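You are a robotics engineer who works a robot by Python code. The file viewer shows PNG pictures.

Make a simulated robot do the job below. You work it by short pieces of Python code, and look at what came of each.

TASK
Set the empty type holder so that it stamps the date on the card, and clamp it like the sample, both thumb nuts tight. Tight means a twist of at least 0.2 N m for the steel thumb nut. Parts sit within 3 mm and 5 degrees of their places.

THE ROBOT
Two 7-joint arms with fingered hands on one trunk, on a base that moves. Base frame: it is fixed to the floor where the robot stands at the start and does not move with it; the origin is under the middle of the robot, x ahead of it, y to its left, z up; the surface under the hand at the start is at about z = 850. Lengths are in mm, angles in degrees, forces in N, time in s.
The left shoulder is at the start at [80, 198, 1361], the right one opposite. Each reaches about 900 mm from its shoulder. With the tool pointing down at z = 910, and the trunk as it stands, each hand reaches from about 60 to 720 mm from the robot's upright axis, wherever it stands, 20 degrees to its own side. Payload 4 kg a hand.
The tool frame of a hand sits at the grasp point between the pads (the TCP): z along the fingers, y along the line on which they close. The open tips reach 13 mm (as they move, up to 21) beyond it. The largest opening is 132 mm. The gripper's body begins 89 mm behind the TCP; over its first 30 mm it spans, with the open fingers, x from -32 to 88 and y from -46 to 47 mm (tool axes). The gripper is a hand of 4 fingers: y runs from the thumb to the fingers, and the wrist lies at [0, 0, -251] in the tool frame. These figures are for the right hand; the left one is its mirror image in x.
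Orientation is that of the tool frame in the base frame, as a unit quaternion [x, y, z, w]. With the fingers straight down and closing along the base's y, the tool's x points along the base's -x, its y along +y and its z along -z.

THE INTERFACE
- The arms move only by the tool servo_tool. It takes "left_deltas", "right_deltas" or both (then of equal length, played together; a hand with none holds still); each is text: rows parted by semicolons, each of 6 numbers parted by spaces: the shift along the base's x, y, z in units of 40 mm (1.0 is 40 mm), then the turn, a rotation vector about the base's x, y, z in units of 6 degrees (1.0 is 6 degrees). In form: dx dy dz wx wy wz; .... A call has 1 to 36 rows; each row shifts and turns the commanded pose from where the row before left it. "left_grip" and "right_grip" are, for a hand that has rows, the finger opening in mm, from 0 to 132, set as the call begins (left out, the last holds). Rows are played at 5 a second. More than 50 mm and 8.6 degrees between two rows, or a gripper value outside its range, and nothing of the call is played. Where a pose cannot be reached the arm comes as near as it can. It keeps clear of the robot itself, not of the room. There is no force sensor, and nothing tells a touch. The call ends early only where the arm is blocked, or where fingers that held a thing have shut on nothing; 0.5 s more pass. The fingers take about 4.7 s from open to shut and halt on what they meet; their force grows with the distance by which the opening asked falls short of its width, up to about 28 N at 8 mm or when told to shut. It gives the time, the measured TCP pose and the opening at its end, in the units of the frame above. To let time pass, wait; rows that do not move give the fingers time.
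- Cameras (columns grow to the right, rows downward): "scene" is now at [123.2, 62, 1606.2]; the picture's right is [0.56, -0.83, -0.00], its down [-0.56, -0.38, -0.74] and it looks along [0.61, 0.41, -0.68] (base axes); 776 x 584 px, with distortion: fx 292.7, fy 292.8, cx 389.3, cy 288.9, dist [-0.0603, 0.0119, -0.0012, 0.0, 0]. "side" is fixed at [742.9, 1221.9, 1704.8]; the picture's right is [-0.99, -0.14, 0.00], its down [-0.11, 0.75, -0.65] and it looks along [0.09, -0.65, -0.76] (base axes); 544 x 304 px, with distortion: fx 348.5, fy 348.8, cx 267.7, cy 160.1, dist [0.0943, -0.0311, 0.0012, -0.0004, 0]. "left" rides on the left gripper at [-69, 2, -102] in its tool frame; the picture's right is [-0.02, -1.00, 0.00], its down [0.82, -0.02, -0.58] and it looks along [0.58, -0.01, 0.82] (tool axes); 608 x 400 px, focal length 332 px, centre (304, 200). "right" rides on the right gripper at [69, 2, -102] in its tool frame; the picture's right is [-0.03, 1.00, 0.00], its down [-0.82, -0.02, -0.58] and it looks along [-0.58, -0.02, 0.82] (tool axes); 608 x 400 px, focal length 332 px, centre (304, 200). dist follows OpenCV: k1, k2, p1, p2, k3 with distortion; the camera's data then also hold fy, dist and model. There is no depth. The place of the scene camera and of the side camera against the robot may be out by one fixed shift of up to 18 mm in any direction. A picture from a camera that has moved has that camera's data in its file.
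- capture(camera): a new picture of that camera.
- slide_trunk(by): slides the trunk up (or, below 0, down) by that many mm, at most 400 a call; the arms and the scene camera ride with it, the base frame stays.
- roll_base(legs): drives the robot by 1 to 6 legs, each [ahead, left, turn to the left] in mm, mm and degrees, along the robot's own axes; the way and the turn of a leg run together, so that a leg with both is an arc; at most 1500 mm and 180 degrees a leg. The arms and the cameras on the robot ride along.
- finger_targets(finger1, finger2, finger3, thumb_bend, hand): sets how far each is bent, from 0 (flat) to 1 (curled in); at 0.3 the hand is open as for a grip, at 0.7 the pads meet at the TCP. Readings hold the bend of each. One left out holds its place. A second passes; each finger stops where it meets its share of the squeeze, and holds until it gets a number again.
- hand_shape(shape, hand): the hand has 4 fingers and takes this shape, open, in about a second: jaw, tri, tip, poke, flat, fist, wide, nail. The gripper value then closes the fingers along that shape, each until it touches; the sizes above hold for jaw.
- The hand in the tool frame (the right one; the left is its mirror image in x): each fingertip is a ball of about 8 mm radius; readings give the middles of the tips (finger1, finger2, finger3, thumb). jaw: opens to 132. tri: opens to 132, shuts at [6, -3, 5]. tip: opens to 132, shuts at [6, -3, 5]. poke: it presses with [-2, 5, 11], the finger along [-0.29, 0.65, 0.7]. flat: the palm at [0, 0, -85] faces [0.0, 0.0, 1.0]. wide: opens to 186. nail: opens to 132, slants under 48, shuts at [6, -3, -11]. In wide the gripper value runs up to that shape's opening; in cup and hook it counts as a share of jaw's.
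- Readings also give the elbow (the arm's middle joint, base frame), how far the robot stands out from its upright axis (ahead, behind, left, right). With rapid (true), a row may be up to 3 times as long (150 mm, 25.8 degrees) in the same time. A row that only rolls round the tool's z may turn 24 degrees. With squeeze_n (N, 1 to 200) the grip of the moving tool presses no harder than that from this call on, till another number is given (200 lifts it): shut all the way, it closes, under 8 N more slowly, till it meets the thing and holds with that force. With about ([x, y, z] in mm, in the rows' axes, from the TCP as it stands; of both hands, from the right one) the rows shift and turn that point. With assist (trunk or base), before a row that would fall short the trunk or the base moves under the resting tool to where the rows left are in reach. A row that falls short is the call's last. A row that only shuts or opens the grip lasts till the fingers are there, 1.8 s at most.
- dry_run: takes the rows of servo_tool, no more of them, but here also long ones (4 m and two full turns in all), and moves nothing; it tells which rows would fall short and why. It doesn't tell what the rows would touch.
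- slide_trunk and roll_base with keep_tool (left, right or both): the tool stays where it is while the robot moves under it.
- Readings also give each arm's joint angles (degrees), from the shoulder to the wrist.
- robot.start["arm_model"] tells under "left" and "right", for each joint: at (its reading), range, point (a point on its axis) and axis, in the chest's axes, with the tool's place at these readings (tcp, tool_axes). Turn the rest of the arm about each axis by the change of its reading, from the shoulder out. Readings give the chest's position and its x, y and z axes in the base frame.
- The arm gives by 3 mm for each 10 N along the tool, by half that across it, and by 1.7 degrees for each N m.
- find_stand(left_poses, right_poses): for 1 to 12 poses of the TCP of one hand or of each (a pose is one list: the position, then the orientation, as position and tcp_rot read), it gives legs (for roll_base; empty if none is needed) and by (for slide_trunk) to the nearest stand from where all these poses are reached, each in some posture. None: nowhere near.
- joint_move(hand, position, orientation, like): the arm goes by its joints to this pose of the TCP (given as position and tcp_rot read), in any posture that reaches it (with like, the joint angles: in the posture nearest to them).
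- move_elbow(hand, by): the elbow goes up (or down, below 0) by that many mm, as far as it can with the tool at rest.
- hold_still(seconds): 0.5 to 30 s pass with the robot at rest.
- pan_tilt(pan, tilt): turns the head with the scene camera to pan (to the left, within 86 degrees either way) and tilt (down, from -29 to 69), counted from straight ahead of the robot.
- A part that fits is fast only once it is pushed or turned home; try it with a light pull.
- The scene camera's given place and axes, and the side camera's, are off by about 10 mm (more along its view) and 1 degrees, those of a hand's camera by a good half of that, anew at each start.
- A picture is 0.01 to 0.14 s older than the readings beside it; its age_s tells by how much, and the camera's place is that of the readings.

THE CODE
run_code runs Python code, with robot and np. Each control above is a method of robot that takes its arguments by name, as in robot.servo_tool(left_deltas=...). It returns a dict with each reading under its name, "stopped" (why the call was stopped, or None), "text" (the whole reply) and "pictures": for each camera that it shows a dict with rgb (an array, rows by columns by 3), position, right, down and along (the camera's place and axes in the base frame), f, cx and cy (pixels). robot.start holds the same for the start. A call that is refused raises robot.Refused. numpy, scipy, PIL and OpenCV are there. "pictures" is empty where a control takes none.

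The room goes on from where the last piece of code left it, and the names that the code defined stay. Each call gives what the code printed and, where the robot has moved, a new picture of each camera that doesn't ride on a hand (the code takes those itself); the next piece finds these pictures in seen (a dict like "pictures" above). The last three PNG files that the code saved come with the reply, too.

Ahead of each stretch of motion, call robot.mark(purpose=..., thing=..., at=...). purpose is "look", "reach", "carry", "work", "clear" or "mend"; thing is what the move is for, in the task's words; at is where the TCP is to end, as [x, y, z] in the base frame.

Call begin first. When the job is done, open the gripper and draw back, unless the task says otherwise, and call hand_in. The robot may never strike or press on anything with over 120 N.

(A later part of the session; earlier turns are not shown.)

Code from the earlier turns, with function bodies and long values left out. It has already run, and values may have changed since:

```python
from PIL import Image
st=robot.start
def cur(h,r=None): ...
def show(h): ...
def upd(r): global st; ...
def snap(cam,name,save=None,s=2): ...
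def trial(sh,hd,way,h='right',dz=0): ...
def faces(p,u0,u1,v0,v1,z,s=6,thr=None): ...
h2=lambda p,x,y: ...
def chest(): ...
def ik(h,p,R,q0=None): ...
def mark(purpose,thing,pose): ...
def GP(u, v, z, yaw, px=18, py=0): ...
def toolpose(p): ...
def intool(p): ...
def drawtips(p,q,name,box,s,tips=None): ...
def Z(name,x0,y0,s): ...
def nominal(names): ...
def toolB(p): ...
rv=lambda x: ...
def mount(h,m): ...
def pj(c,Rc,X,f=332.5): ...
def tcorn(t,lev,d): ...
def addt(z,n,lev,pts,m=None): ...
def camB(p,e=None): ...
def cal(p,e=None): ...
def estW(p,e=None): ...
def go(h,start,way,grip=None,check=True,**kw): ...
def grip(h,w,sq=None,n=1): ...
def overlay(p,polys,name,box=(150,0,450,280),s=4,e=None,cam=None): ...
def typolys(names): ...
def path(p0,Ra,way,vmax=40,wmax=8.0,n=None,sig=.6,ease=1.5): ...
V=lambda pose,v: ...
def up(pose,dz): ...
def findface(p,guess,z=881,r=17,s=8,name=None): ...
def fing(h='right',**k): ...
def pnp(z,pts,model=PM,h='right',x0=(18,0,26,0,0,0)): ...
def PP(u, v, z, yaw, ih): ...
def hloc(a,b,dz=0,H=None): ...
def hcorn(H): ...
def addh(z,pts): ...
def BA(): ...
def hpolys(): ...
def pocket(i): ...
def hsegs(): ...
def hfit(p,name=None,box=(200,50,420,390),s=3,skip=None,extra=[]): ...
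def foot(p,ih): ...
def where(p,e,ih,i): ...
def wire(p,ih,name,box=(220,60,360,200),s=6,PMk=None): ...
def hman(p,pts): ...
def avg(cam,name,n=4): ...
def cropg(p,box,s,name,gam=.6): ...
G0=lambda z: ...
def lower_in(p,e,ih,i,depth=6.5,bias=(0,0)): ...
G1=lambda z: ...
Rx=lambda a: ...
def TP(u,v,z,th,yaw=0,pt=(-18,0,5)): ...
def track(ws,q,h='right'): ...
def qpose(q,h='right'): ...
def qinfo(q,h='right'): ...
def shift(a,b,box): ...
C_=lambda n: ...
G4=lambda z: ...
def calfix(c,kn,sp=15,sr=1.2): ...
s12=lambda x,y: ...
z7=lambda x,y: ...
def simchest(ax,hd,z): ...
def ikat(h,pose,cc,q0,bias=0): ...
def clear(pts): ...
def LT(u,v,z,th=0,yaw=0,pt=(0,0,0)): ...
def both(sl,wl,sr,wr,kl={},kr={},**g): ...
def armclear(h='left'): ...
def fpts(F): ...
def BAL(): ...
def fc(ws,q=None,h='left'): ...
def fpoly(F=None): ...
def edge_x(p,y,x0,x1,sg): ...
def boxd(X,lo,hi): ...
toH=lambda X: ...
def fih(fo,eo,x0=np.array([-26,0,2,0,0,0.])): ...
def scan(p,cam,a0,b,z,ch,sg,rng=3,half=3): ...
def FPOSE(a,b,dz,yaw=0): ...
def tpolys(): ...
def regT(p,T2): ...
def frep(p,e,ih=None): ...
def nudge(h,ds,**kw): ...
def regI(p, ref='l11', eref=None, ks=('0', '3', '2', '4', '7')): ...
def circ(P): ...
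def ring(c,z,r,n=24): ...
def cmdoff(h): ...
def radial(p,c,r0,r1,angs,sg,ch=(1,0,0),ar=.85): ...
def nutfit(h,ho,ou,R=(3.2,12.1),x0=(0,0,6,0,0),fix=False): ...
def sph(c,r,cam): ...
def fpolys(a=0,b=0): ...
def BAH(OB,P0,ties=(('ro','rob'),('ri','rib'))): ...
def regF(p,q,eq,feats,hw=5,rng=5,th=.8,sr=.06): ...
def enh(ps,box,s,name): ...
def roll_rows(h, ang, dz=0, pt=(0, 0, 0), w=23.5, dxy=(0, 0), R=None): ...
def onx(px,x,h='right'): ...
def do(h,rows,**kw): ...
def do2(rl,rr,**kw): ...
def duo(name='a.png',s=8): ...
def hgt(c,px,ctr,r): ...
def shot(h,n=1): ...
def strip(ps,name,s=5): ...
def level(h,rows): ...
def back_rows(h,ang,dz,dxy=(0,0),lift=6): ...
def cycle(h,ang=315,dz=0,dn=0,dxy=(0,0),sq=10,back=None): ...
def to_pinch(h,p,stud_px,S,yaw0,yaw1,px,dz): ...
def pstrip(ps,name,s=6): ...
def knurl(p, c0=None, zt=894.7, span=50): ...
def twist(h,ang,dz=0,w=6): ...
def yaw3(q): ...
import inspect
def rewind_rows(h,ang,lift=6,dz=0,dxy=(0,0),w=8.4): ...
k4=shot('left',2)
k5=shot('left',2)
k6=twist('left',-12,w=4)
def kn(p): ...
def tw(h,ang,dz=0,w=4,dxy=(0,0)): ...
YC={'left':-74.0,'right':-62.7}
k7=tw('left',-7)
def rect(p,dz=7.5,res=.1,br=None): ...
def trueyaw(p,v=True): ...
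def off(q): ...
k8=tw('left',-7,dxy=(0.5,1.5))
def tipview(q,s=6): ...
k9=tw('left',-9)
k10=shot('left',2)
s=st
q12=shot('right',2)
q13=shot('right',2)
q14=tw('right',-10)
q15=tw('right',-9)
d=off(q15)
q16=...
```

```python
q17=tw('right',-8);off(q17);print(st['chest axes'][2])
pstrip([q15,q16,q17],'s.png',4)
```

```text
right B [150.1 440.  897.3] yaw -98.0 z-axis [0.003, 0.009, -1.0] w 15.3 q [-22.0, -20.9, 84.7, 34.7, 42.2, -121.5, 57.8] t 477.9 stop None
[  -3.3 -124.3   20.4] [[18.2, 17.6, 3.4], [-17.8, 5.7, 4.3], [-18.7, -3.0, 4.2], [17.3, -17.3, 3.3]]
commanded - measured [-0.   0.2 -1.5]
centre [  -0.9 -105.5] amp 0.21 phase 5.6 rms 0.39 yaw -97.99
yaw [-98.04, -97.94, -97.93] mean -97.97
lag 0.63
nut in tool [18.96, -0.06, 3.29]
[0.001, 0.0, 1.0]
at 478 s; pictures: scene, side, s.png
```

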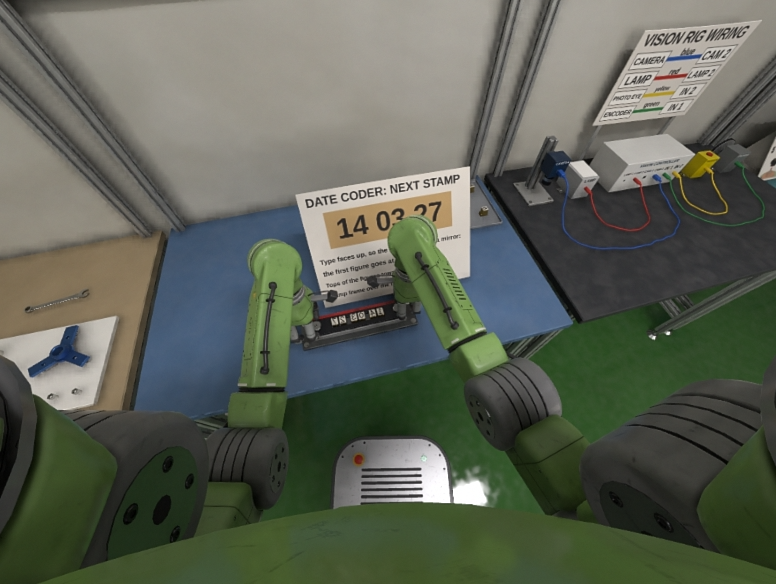

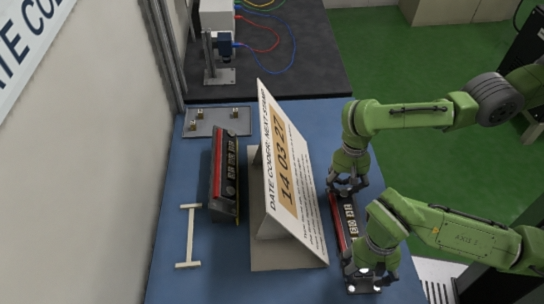

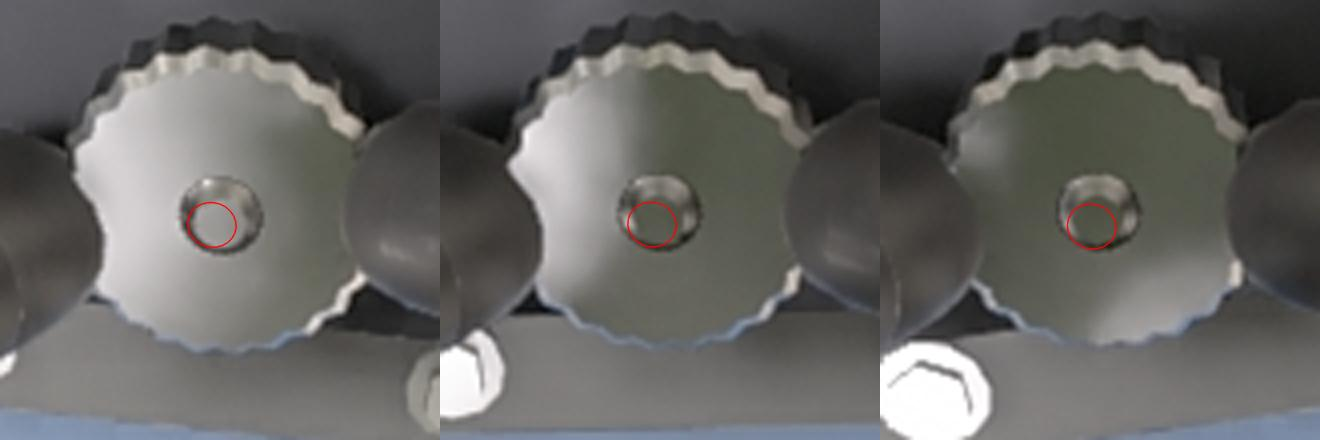

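```python
q18=tw('right',-8);d=off(q18);print(st['chest axes'][2])
if abs(d[0]-18)<3 and d[2]<6.5:
    q19=tw('right',-8);off(q19);print(st['chest axes'][2])
else: q19=q18
pstrip([q17,q18,q19],'s.png',4)
```

```text
right B [145.8 436.  898.1] yaw -106.5 z-axis [0.002, 0.004, -1.0] w 15.4 q [-22.0, -21.8, 86.1, 33.5, 41.6, -120.9, 65.9] t 479.0 stop None
[  -6.8 -127.1   20.7] [[18.3, 17.1, 3.3], [-17.8, 5.7, 4.3], [-18.7, -3.0, 4.2], [17.8, -16.2, 2.3]]
commanded - measured [ 1.7  4.5 -2.1]
centre [  -1.  -105.5] amp 0.22 phase 4.9 rms 0.10 yaw -106.34
yaw [-106.47, -106.21, -106.43] mean -106.37
lag 0.23
nut in tool [22.39, -0.24, 3.45]
[0.0004, -0.001, 1.0]
at 479 s; pictures: scene, side, s.png
```

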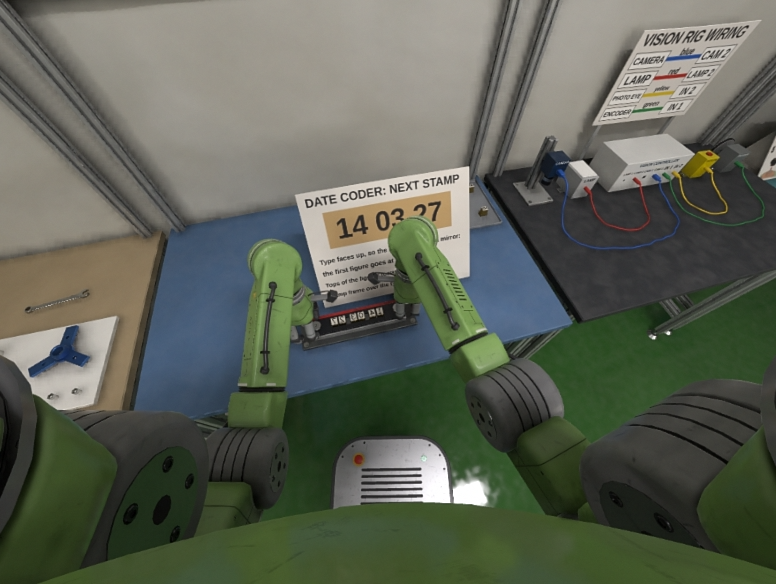

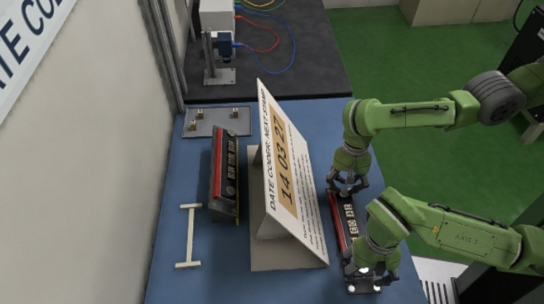

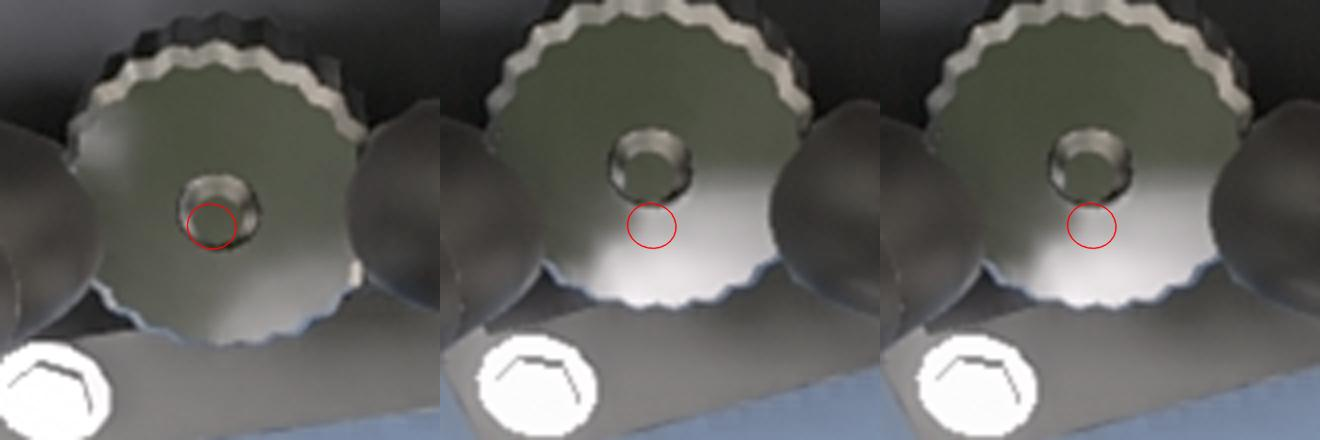

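```python
nudge('right',[(0,0,1.3),(0,0,1.3)],right_grip=35)
grip('right',35)
q20=shot('right',2);kn(q20);off(q20);yaw3(q20);cmdoff('right');print(toH(toolB(q20)[0]))
k11=shot('left',2);kn(k11);off(k11);yaw3(k11);cmdoff('left');print(toH(toolB(k11)[0]),st['chest axes'][2])
Image.fromarray(np.vstack([k11['rgb'],q20['rgb']]).astype(np.uint8)).resize((912,1200),Image.LANCZOS).save('a.png')
```

```text
right B [148.1 441.3 897.9] yaw -106.8 z-axis [0.001, 0.003, -1.0] w 24.5 q [-22.3, -21.8, 86.3, 33.3, 41.6, -120.9, 66.6] t 479.9 stop None
w 35.1 [[18.4, 26.2, 4.5], [-18.0, 24.6, 5.5], [-18.1, -25.4, 5.1], [18.9, -26.0, 4.8]] t 480.7 None
centre [   0.1 -106. ] amp 0.20 phase 4.6 rms 0.07 yaw -106.82
nut in tool [18.05, -0.07, 3.5]
yaw [-106.87, -106.77, -106.78] mean -106.81
commanded - measured [-0.5 -0.9  0.3]
[  -4.8 -123.4   20.8]
centre [ -0.7 104.8] amp 0.21 phase 0.8 rms 0.12 yaw -97.22
nut in tool [-17.57, 0.64, 3.79]
yaw [-97.23, -97.21, -97.24] mean -97.23
commanded - measured [-0.  -0.3  1. ]
[  0.6 122.3  21.1] [0.0014, 0.0004, 1.0]
at 481 s; pictures: scene, side, a.png
```

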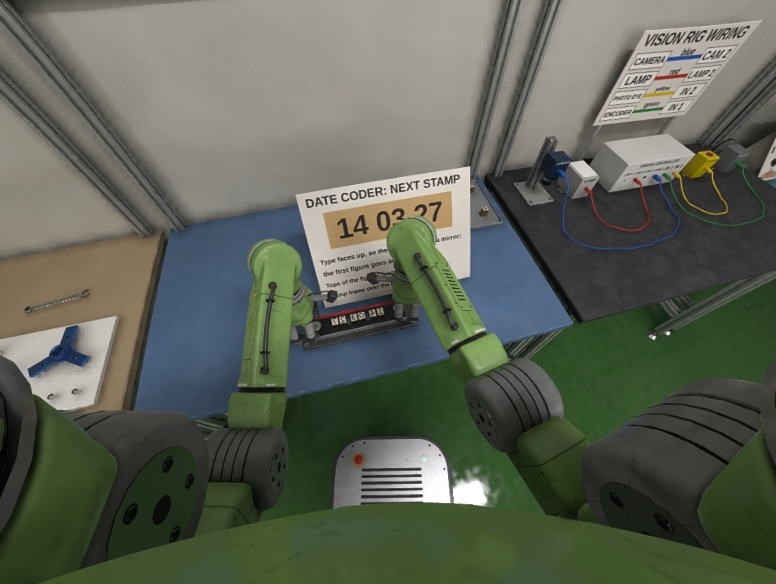

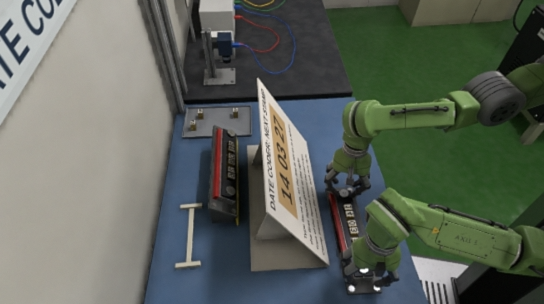

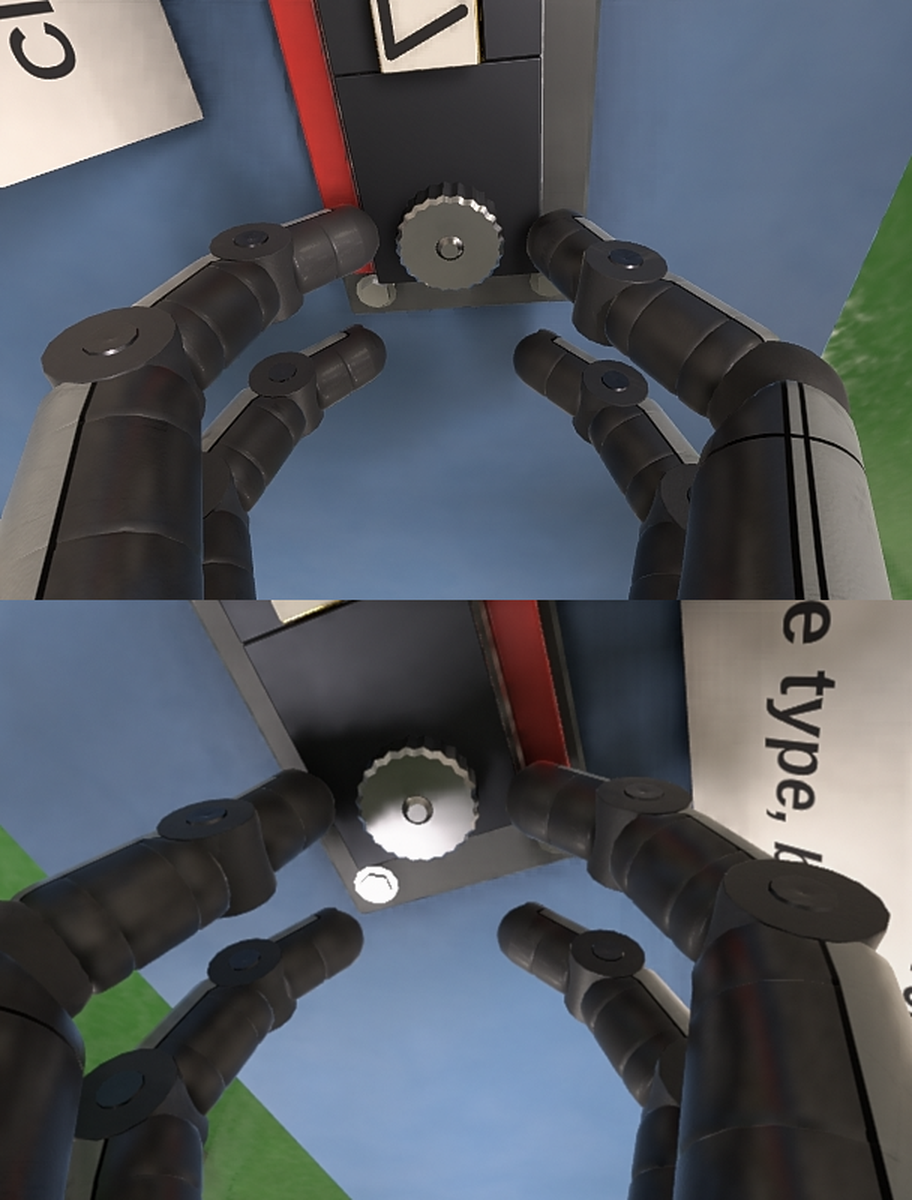

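```python
mark('work','left thumb nut',cur('left'))
nudge('left',[(0.3,1.3,1.8)])
grip('left',0,200)
do('left',[[0,0,-2.4/40,0,0,0]]*2)
YC['left']=-97.22
k12=shot('left',2);kn(k12);d=off(k12);yaw3(k12);cmdoff('left');print(st['chest axes'][2])
if abs(d[0]+18)<3 and d[2]<6.5:
    k13=tw('left',-7);off(k13);print(st['chest axes'][2])
else: k13=k12
pstrip([k11,k12,k13],'s.png',4)
```

```text
left B [158.  687.7 900.3] yaw -97.2 z-axis [0.004, 0.001, -1.0] w 35.7 q [0.7, -40.4, 80.6, 65.1, 48.8, -132.9, 54.9] t 481.2 stop None
w 15.0 [[-18.3, 17.1, 3.8], [17.6, 4.6, 4.2], [17.1, -4.8, 3.0], [-19.0, -17.0, 4.3]] t 484.0 None
left B [156.6 687.6 899.1] yaw -97.1 z-axis [0.005, 0.003, -1.0] w 15.3 q [0.7, -40.4, 80.3, 65.2, 48.5, -132.4, 54.7] t 484.6 stop None
centre [ -1.7 105.3] amp 0.24 phase 0.7 rms 0.17 yaw -97.16
nut in tool [-18.67, 0.68, 4.36]
yaw [-97.14, -97.17, -97.14] mean -97.15
commanded - measured [ 0.8  0.2 -2.9]
[0.0008, 0.0002, 1.0]
left B [159.5 687.4 899.1] yaw -104.0 z-axis [-0.004, 0.002, -1.0] w 15.4 q [0.8, -38.8, 79.4, 64.6, 49.2, -133.5, 48.5] t 485.7 stop None
[  2.8 123.8  21.7] [[-17.4, 17.4, 4.4], [17.6, 4.6, 4.2], [17.1, -4.8, 3.0], [-19.9, -17.1, 3.9]]
commanded - measured [-0.  -0.2 -3. ]
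centre [ -1.3 104.8] amp 0.22 phase 0.2 rms 0.12 yaw -103.94
yaw [-103.96, -103.91, -103.96] mean -103.94
lag 0.28
nut in tool [-19.39, 0.35, 4.39]
[0.0004, 0.0005, 1.0]
at 486 s; pictures: scene, side, s.png
```

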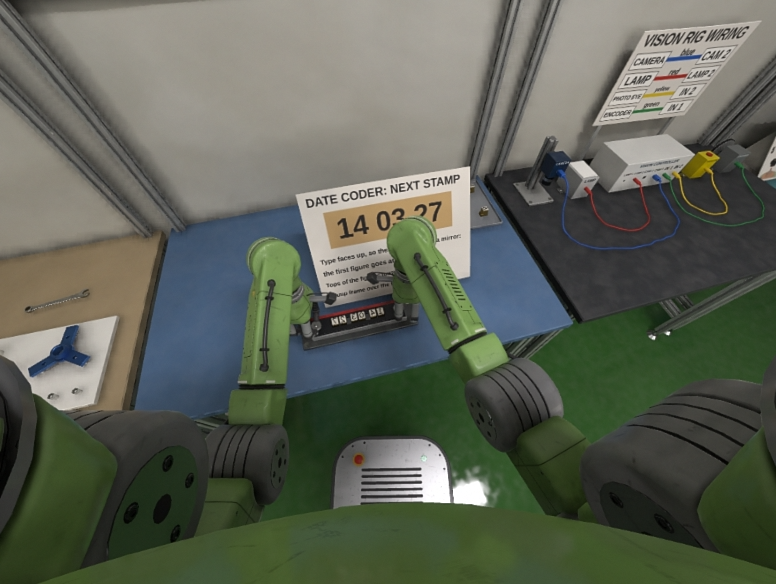

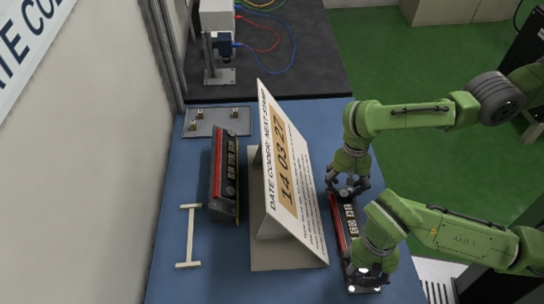

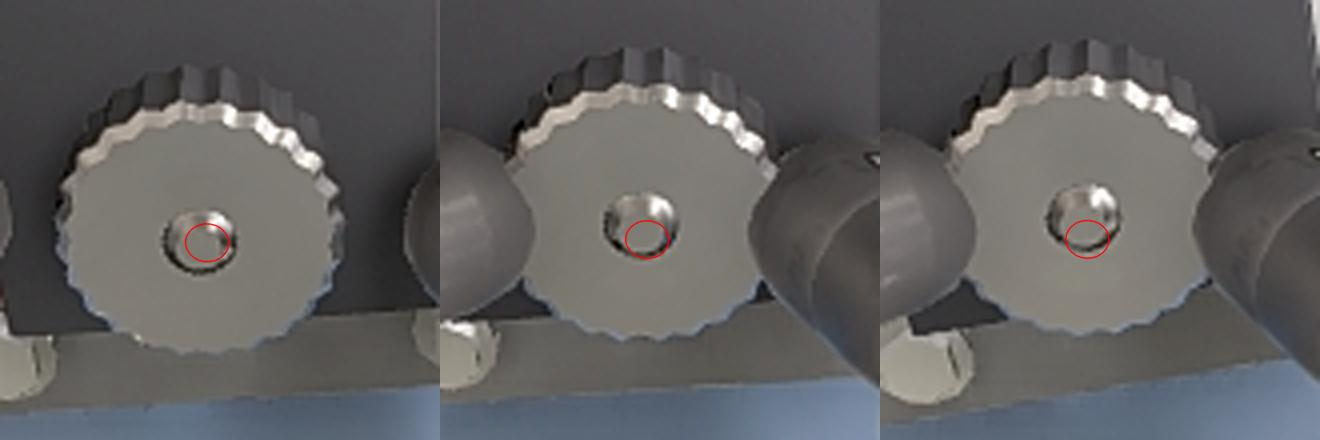

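```python
KS=[k13]
for i in range(3):
    k=tw('left',-6);d=off(k);print(st['chest axes'][2]);KS.append(k)
    if abs(d[0]+18.3)>2.6 or d[2]>6.5: break
pstrip(KS,'s.png',4)
```

```text
left B [163.6 688.9 898.2] yaw -109.7 z-axis [-0.003, 0.001, -1.0] w 15.3 q [0.9, -37.8, 78.6, 64.8, 49.7, -134.1, 43.0] t 486.7 stop None
[  6.3 125.4  20.8] [[-17.4, 17.4, 4.4], [17.6, 4.6, 4.2], [17.1, -4.8, 3.0], [-18.9, -16.5, 4.3]]
commanded - measured [-2.1 -2.3 -2. ]
centre [ -0.6 105. ] amp 0.25 phase 0.8 rms 0.12 yaw -109.71
yaw [-109.72, -109.71, -109.79] mean -109.74
lag 0.48
nut in tool [-21.5, 0.11, 3.53]
[0.0008, 0.0015, 1.0]
at 487 s; pictures: scene, side, s.png
```

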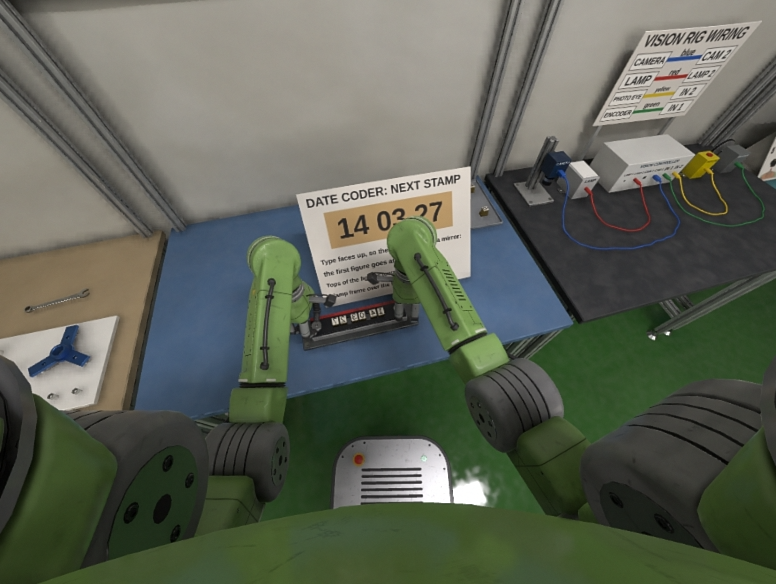

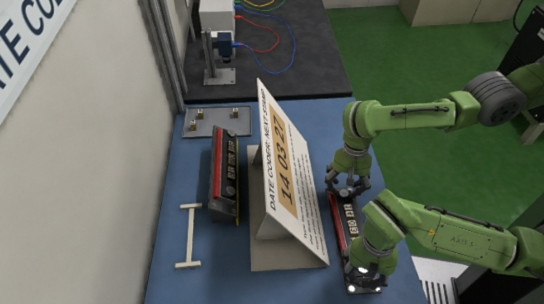

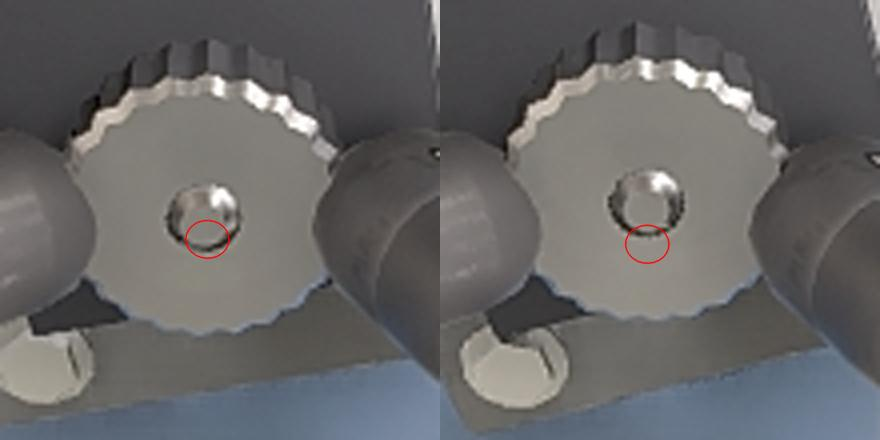

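```python
k15=tw('left',-5,dz=1.0);off(k15);print(st['chest axes'][2])
pstrip(KS+[k15],'s.png',4)
```

```text
left B [164.5 687.8 898.8] yaw -114.6 z-axis [-0.003, 0.005, -1.0] w 15.3 q [0.8, -37.2, 78.0, 65.2, 49.8, -134.6, 38.5] t 487.8 stop None
[  7.6 124.8  21.2] [[-17.4, 17.4, 4.4], [17.6, 4.6, 4.2], [17.1, -4.8, 3.0], [-18.9, -16.5, 4.3]]
commanded - measured [-1.6 -1.8 -1.6]
centre [ -1.1 104.7] amp 0.24 phase 0.3 rms 0.11 yaw -114.60
yaw [-114.59, -114.61, -114.68] mean -114.63
lag 0.59
nut in tool [-21.89, 0.18, 3.87]
[0.0015, 0.0016, 1.0]
at 488 s; pictures: scene, side, s.png
```

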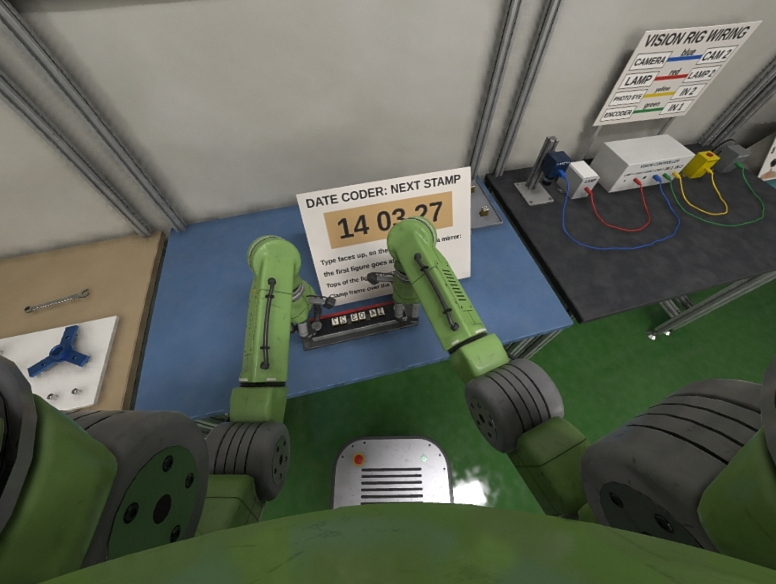

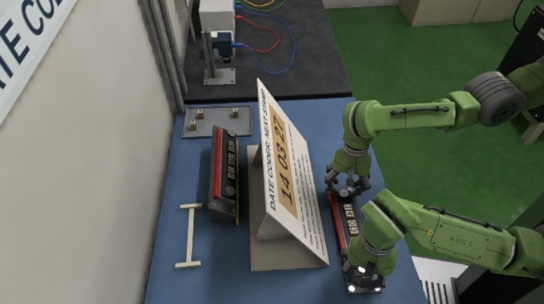

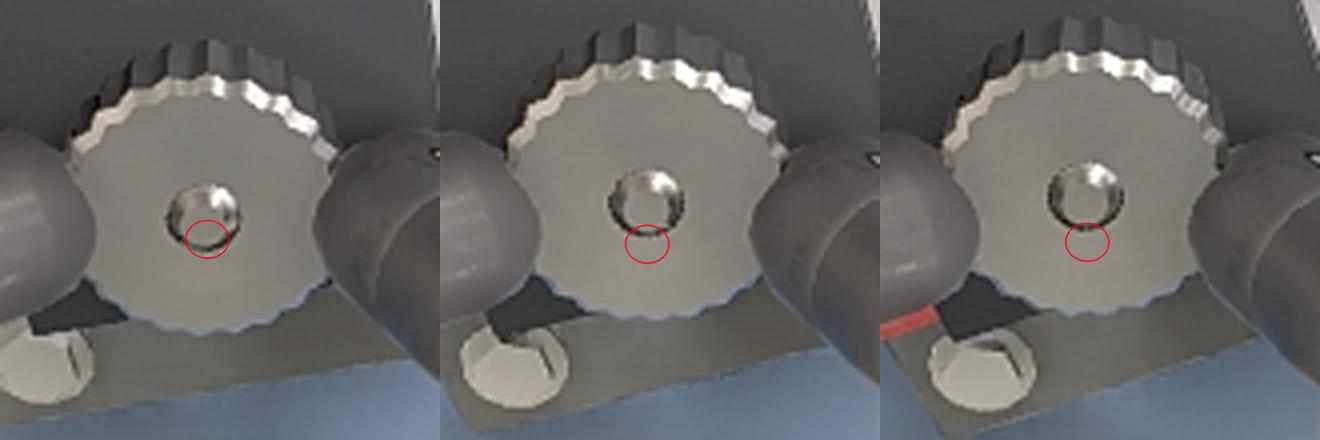

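```python
k16=tw('left',-5,dz=1.0);off(k16);print(st['chest axes'][2])
pstrip([KS[-1],k15,k16],'s.png',4)
```

```text
left B [166.3 686.2 899. ] yaw -119.6 z-axis [-0.004, -0.002, -1.0] w 15.4 q [0.9, -36.6, 77.2, 65.5, 50.4, -134.9, 33.7] t 488.9 stop None
[  8.8 122.3  21.5] [[-17.4, 17.4, 4.4], [17.6, 4.6, 4.2], [17.1, -4.8, 3.0], [-18.9, -16.5, 4.3]]
commanded - measured [-1.8 -0.8 -0.8]
centre [ -0.4 104.7] amp 0.23 phase 0.7 rms 0.13 yaw -119.62
yaw [-119.56, -119.67, -119.71] mean -119.65
lag 0.57
nut in tool [-19.82, 0.47, 4.32]
[0.0015, 0.0008, 1.0]
at 489 s; pictures: scene, side, s.png
```

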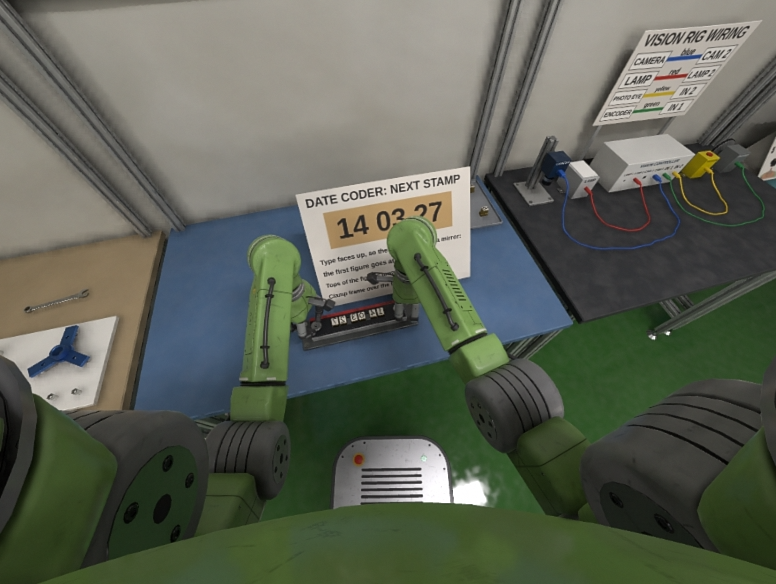

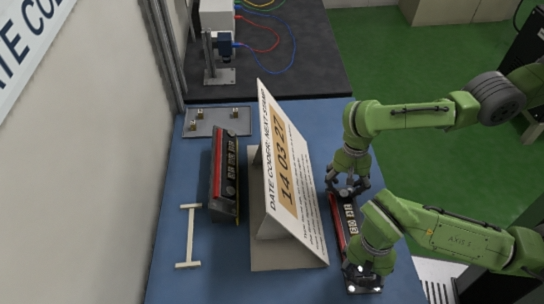

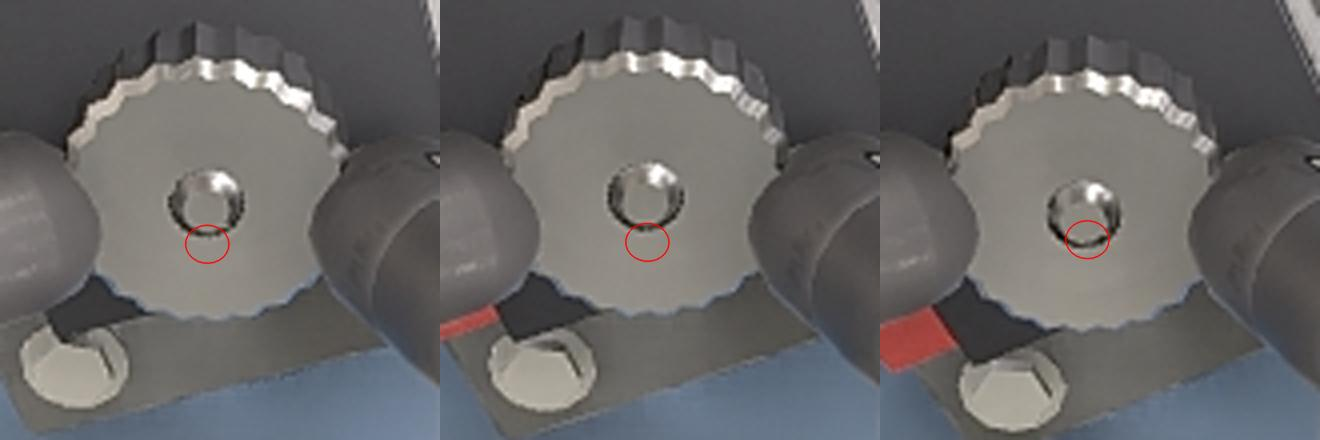

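```python
mark('clear','left thumb nut',cur('left'))
nudge('left',[(0,0,1.0)],left_grip=36)
grip('left',36)
k17=shot('left',2);kn(k17);off(k17);yaw3(k17);cmdoff('left');print(toH(toolB(k17)[0]))
q21=shot('right',2);kn(q21);off(q21);yaw3(q21);cmdoff('right')
Image.fromarray(np.vstack([k17['rgb'],q21['rgb']]).astype(np.uint8)).resize((912,1200),Image.LANCZOS).save('a.png')
```

```text
left B [164.4 685.  898.9] yaw -119.9 z-axis [-0.004, 0.0, -1.0] w 39.0 q [0.9, -36.6, 77.3, 65.4, 50.6, -135.1, 33.7] t 490.3 stop None
w 36.9 [[-18.1, 27.0, 5.6], [17.5, 25.9, 4.8], [18.0, -26.0, 5.4], [-18.4, -26.2, 5.3]] t 490.9 None
centre [ -1.2 104.8] amp 0.23 phase 1.6 rms 0.14 yaw -119.82
nut in tool [-19.46, 0.45, 4.68]
yaw [-119.91, -119.72, -119.8] mean -119.81
commanded - measured [-0.1  0.3  0.3]
[  7.9 122.   21.9]
centre [  -0.5 -106.4] amp 0.23 phase 4.5 rms 0.07 yaw -106.82
nut in tool [18.08, 0.21, 3.99]
yaw [-106.87, -106.77, -106.78] mean -106.81
commanded - measured [ 0.9 -0.3 -0.5]
at 491 s; pictures: scene, side, a.png
```

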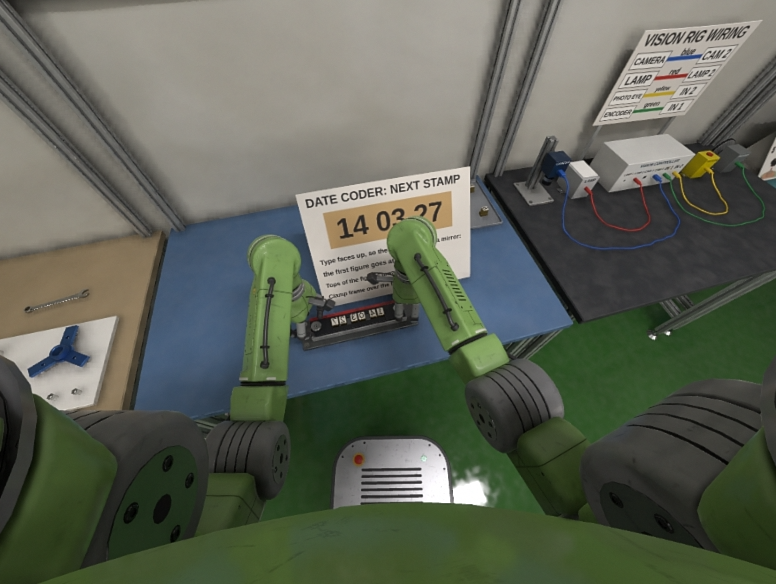

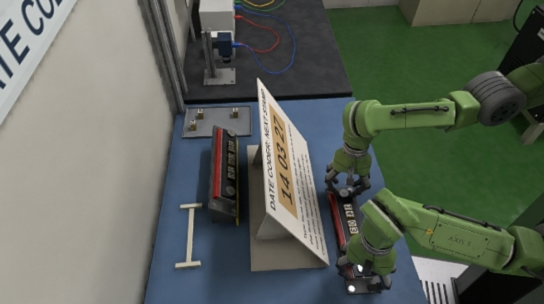

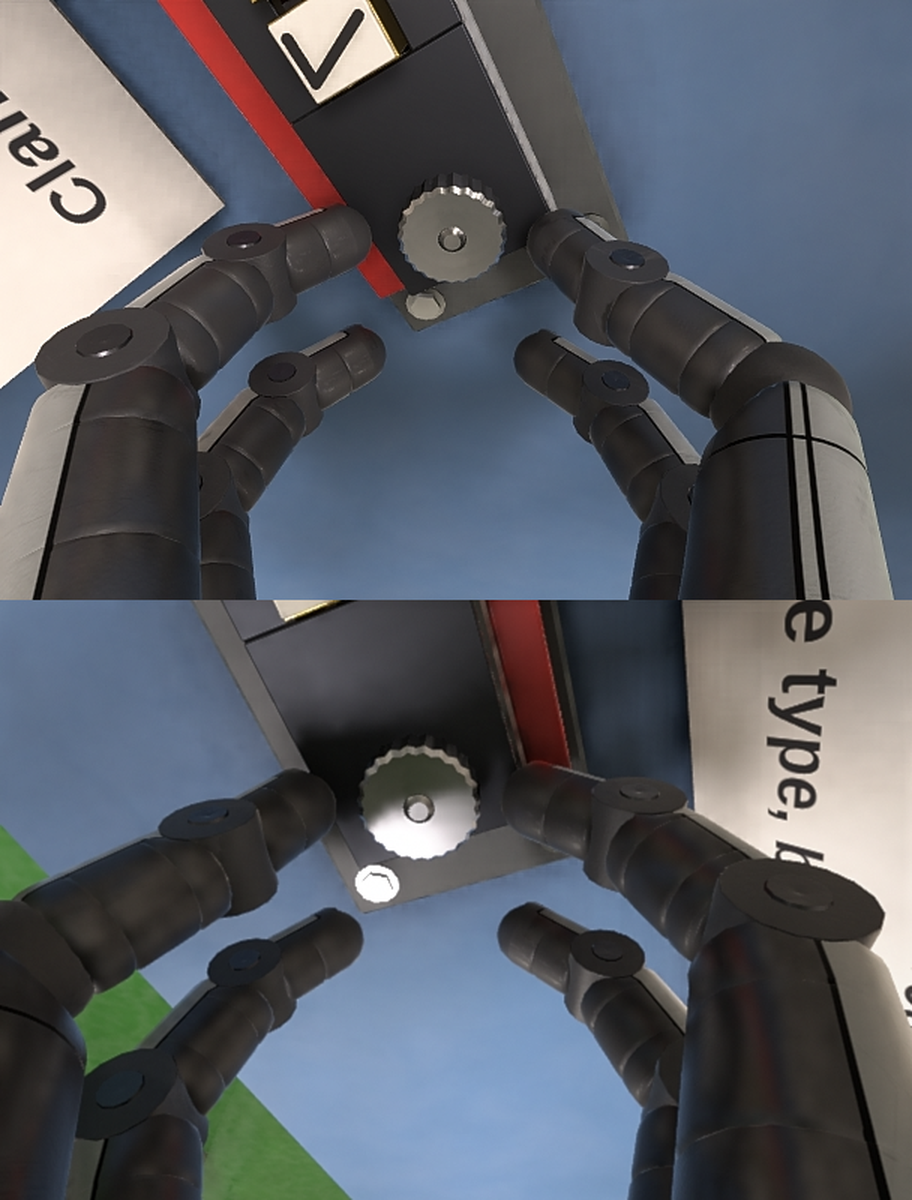

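```python
rows=rewind_rows('left',58,lift=8,dz=8,dxy=(-1.2,-.66))[:-1]
rows=np.array(rows);rows[2:6,2]+=2/40
mark('work','left thumb nut',(cur('left')[0]+40*rows[:,:3].sum(0)-[0,0,14.5],))
do('left',rows.tolist())
upd(robot.hand_shape(shape='tip',hand='left'));show('left')
k18=shot('left',2);kn(k18);off(k18);yaw3(k18);cmdoff('left');print(toH(toolB(k18)[0]),st['left_fingertips'])
```

```text
left B [146.6 685.1 915.2] yaw -62.1 z-axis [-0.004, 0.001, -1.0] w 36.8 q [-0.1, -48.7, 92.5, 59.4, 46.7, -129.7, 88.8] t 493.1 stop None
left B [146.7 685.2 915.3] yaw -62.1 z-axis [-0.002, 0.001, -1.0] w 129.4 q [-0.1, -48.7, 92.5, 59.4, 46.8, -129.8, 88.7] t 494.0 stop None
centre [ -1.8 104.5] amp 0.26 phase 14.8 rms 0.14 yaw -62.17
nut in tool [-18.77, -0.07, 20.45]
yaw [-62.11, -62.23, -62.22] mean -62.19
commanded - measured [ 0.1  0.2 -0.1]
[-10.7 121.   37.8] [[-18.1, 71.8, 5.6], [17.9, 71.4, 5.4], [17.8, -73.0, 5.0], [-18.9, -73.5, 5.9]]
at 494 s; pictures: scene, side
```

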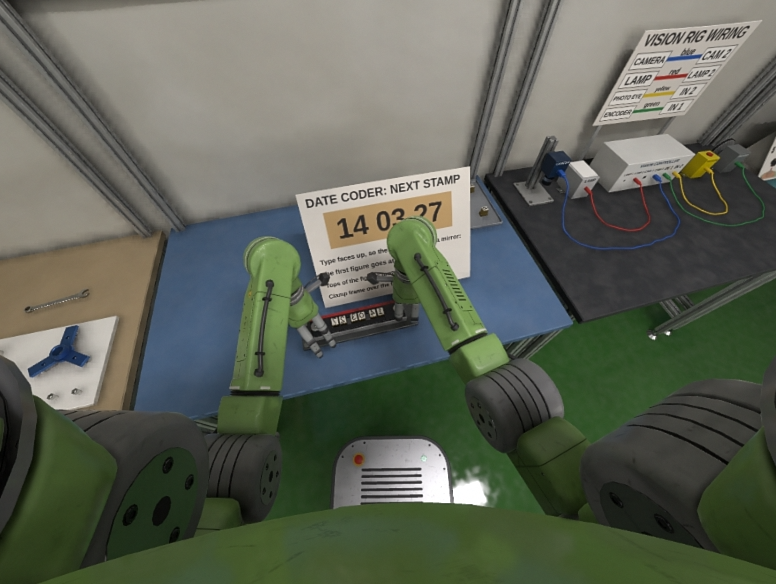

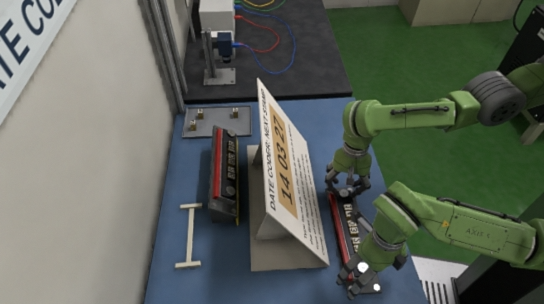

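```python
zs=np.r_[np.linspace(.3,1.2,14),1.3,1.3,.9,.5];zs*=14.5/zs.sum()
do('left',[[0,0,-z/40,0,0,0] for z in zs],left_grip=34)
k19=shot('left',2);kn(k19);d=off(k19);yaw3(k19);cmdoff('left');print(st['left_fingertips'])
grip('left',0,200)
do('left',[[0,0,-2.3/40,0,0,0]]*2)
YC['left']=-62.0
k20=shot('left',2);kn(k20);d=off(k20);yaw3(k20);cmdoff('left');print(st['chest axes'][2])
KS=[k20]
for i in range(2):
    k=tw('left',-7);d=off(k);print(st['chest axes'][2]);KS.append(k)
    if abs(d[0]+18.3)>2.6 or d[2]>6.5: break
pstrip(KS,'s.png',4)
```

```text
left B [144.9 685.4 900.5] yaw -62.1 z-axis [-0.002, 0.001, -1.0] w 33.8 q [-0.2, -47.8, 90.0, 59.4, 45.1, -127.0, 87.1] t 499.4 stop None
centre [ -1.7 105. ] amp 0.26 phase 0.8 rms 0.11 yaw -62.14
nut in tool [-18.3, 0.89, 5.65]
yaw [-62.11, -62.17, -62.16] mean -62.15
commanded - measured [ 1.5 -0.5  0.5]
[[-17.3, 24.7, 4.8], [17.7, 24.2, 4.9], [18.5, -25.0, 5.4], [-18.4, -25.5, 4.8]]
w 13.5 [[-18.4, 18.1, 3.9], [18.3, 5.1, 3.8], [17.5, -4.7, 2.7], [-18.3, -16.0, 3.6]] t 501.6 None
left B [145.6 685.1 899.8] yaw -62.4 z-axis [0.002, -0.001, -1.0] w 13.9 q [-0.2, -47.4, 89.4, 59.3, 44.8, -126.5, 86.6] t 502.5 stop None
centre [ -1.6 105.4] amp 0.23 phase 1.2 rms 0.14 yaw -62.35
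nut in tool [-17.75, 1.12, 4.57]
yaw [-62.36, -62.34, -62.34] mean -62.35
commanded - measured [ 0.4 -0.1 -4.1]
[0.0, 0.0, 1.0]
left B [146.7 685.8 898.8] yaw -68.5 z-axis [0.001, -0.008, -1.0] w 13.9 q [0.5, -46.6, 88.6, 59.7, 45.6, -127.0, 80.1] t 503.4 stop None
[ -9.2 121.6  21.6] [[-18.4, 18.1, 3.9], [18.3, 5.1, 3.8], [17.5, -4.7, 2.7], [-19.0, -16.4, 3.9]]
commanded - measured [ 1.4 -0.2 -3. ]
centre [ -1.4 105.2] amp 0.23 phase 0.3 rms 0.10 yaw -68.50
yaw [-68.51, -68.48, -68.56] mean -68.52
lag 0.48
nut in tool [-18.09, 1.05, 4.45]
[-0.0001, -0.0002, 1.0]
left B [149.1 686.5 899.7] yaw -75.5 z-axis [0.001, -0.004, -1.0] w 14.0 q [0.5, -45.6, 87.6, 60.0, 45.8, -127.7, 73.5] t 504.4 stop None
[ -7.4 123.1  21.8] [[-18.4, 18.1, 3.9], [18.3, 5.1, 3.8], [17.5, -4.7, 2.7], [-20.7, -14.4, 4.1]]
commanded - measured [ 0.4  0.1 -3.8]
centre [ -1.7 105.7] amp 0.23 phase 11.0 rms 0.14 yaw -75.50
yaw [-75.5, -75.5, -75.55] mean -75.52
lag 0.48
nut in tool [-18.28, 0.91, 4.57]
[0.0, 0.0, 1.0]
at 504 s; pictures: scene, side, s.png
```

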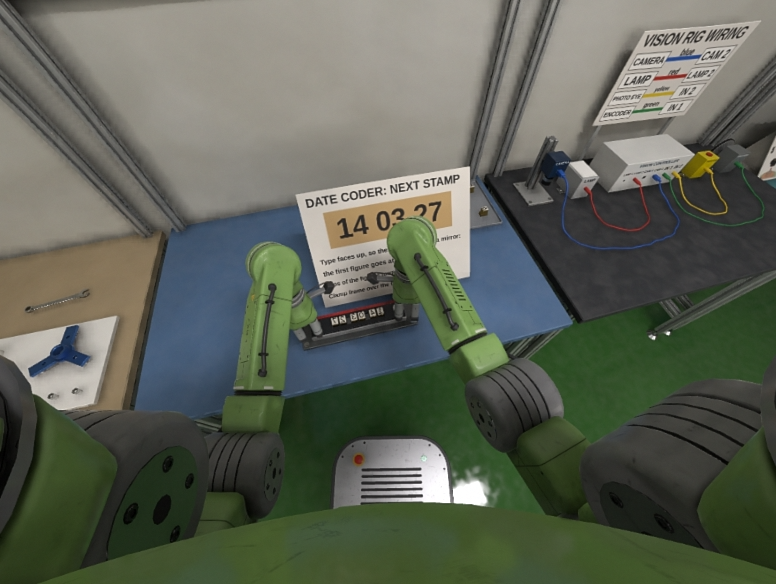

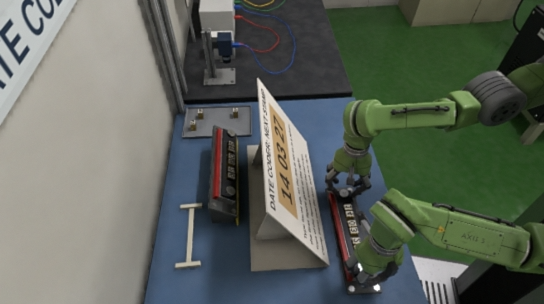

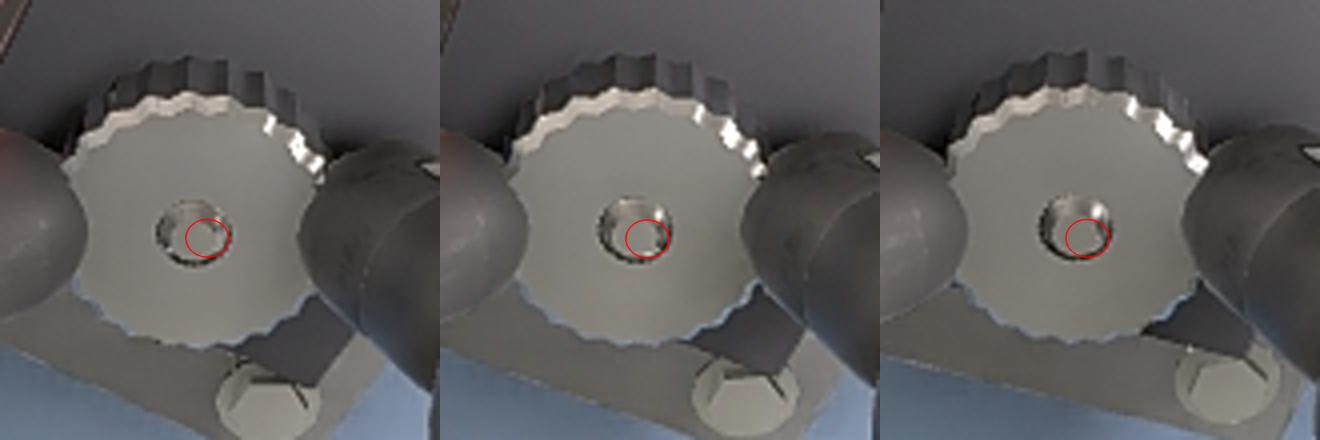

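```python
for i in range(4):
    k=tw('left',-7);d=off(k);print(st['chest axes'][2]);KS.append(k)
    if abs(d[0]+18.3)>1.8 or d[2]>6.5: break
pstrip(KS[-4:],'s.png',4)
```

```text
left B [153.4 683.2 899.6] yaw -82.9 z-axis [0.001, -0.001, -1.0] w 13.9 q [0.3, -44.6, 86.6, 60.6, 46.0, -128.2, 66.7] t 505.5 stop None
[ -4.2 119.9  21.2] [[-18.4, 18.1, 3.9], [18.3, 5.1, 3.8], [17.5, -4.7, 2.7], [-18.6, -15.7, 3.6]]
commanded - measured [-1.2  3.6 -3.9]
centre [ -1.2 104.9] amp 0.22 phase 12.0 rms 0.12 yaw -82.79
yaw [-82.87, -82.72, -82.86] mean -82.82
lag 0.18
nut in tool [-15.21, 0.88, 3.95]
[0.0008, -0.0007, 1.0]
at 505 s; pictures: scene, side, s.png
```

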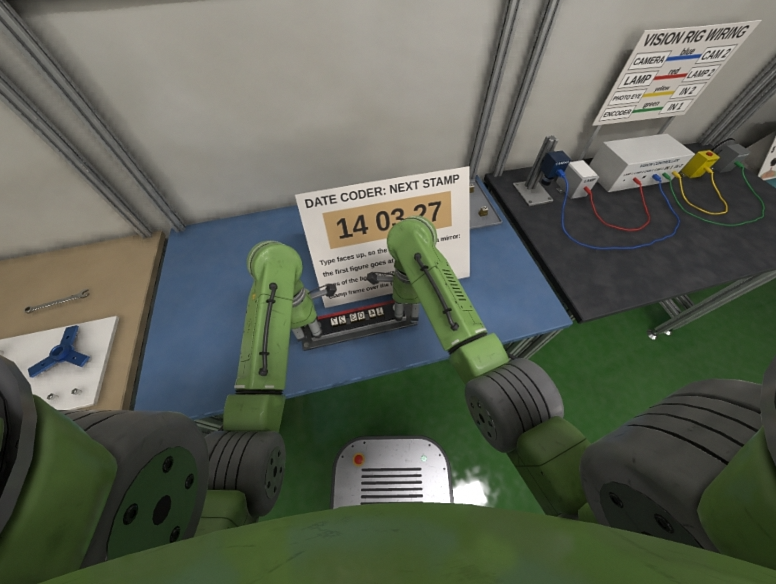

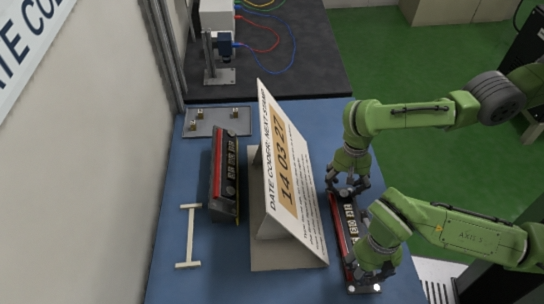

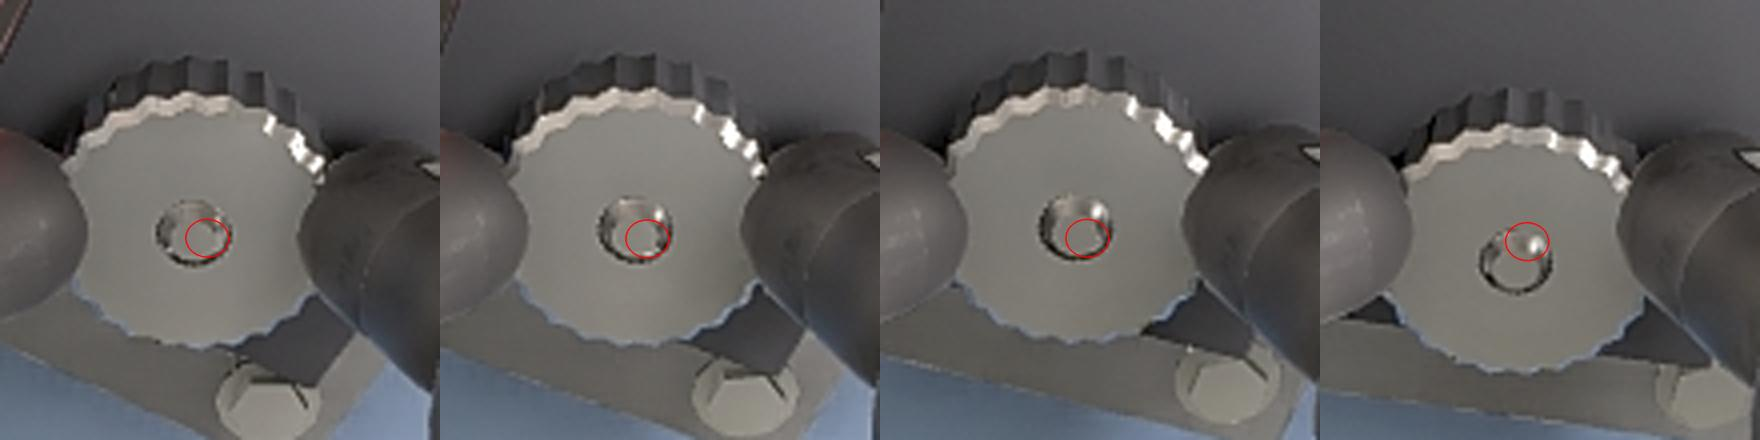

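```python
import io,contextlib
def quiet(f,*a,**k):
    with contextlib.redirect_stdout(io.StringIO()): return f(*a,**k)
k14=None
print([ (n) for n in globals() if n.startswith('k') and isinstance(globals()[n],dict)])
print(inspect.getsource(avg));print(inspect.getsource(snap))
k21,k22,k23=KS[1:4]
```

```text
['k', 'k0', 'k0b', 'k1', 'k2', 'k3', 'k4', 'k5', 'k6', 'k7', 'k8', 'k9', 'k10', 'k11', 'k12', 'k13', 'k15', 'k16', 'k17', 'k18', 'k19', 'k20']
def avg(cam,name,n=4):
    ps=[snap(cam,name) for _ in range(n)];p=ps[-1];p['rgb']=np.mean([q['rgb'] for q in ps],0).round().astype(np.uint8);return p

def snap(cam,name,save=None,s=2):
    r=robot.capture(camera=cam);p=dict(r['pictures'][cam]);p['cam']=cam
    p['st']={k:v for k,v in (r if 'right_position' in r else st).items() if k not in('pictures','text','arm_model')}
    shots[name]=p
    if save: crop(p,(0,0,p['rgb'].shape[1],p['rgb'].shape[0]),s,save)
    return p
at 505 s; pictures: none, as the robot has not moved
```

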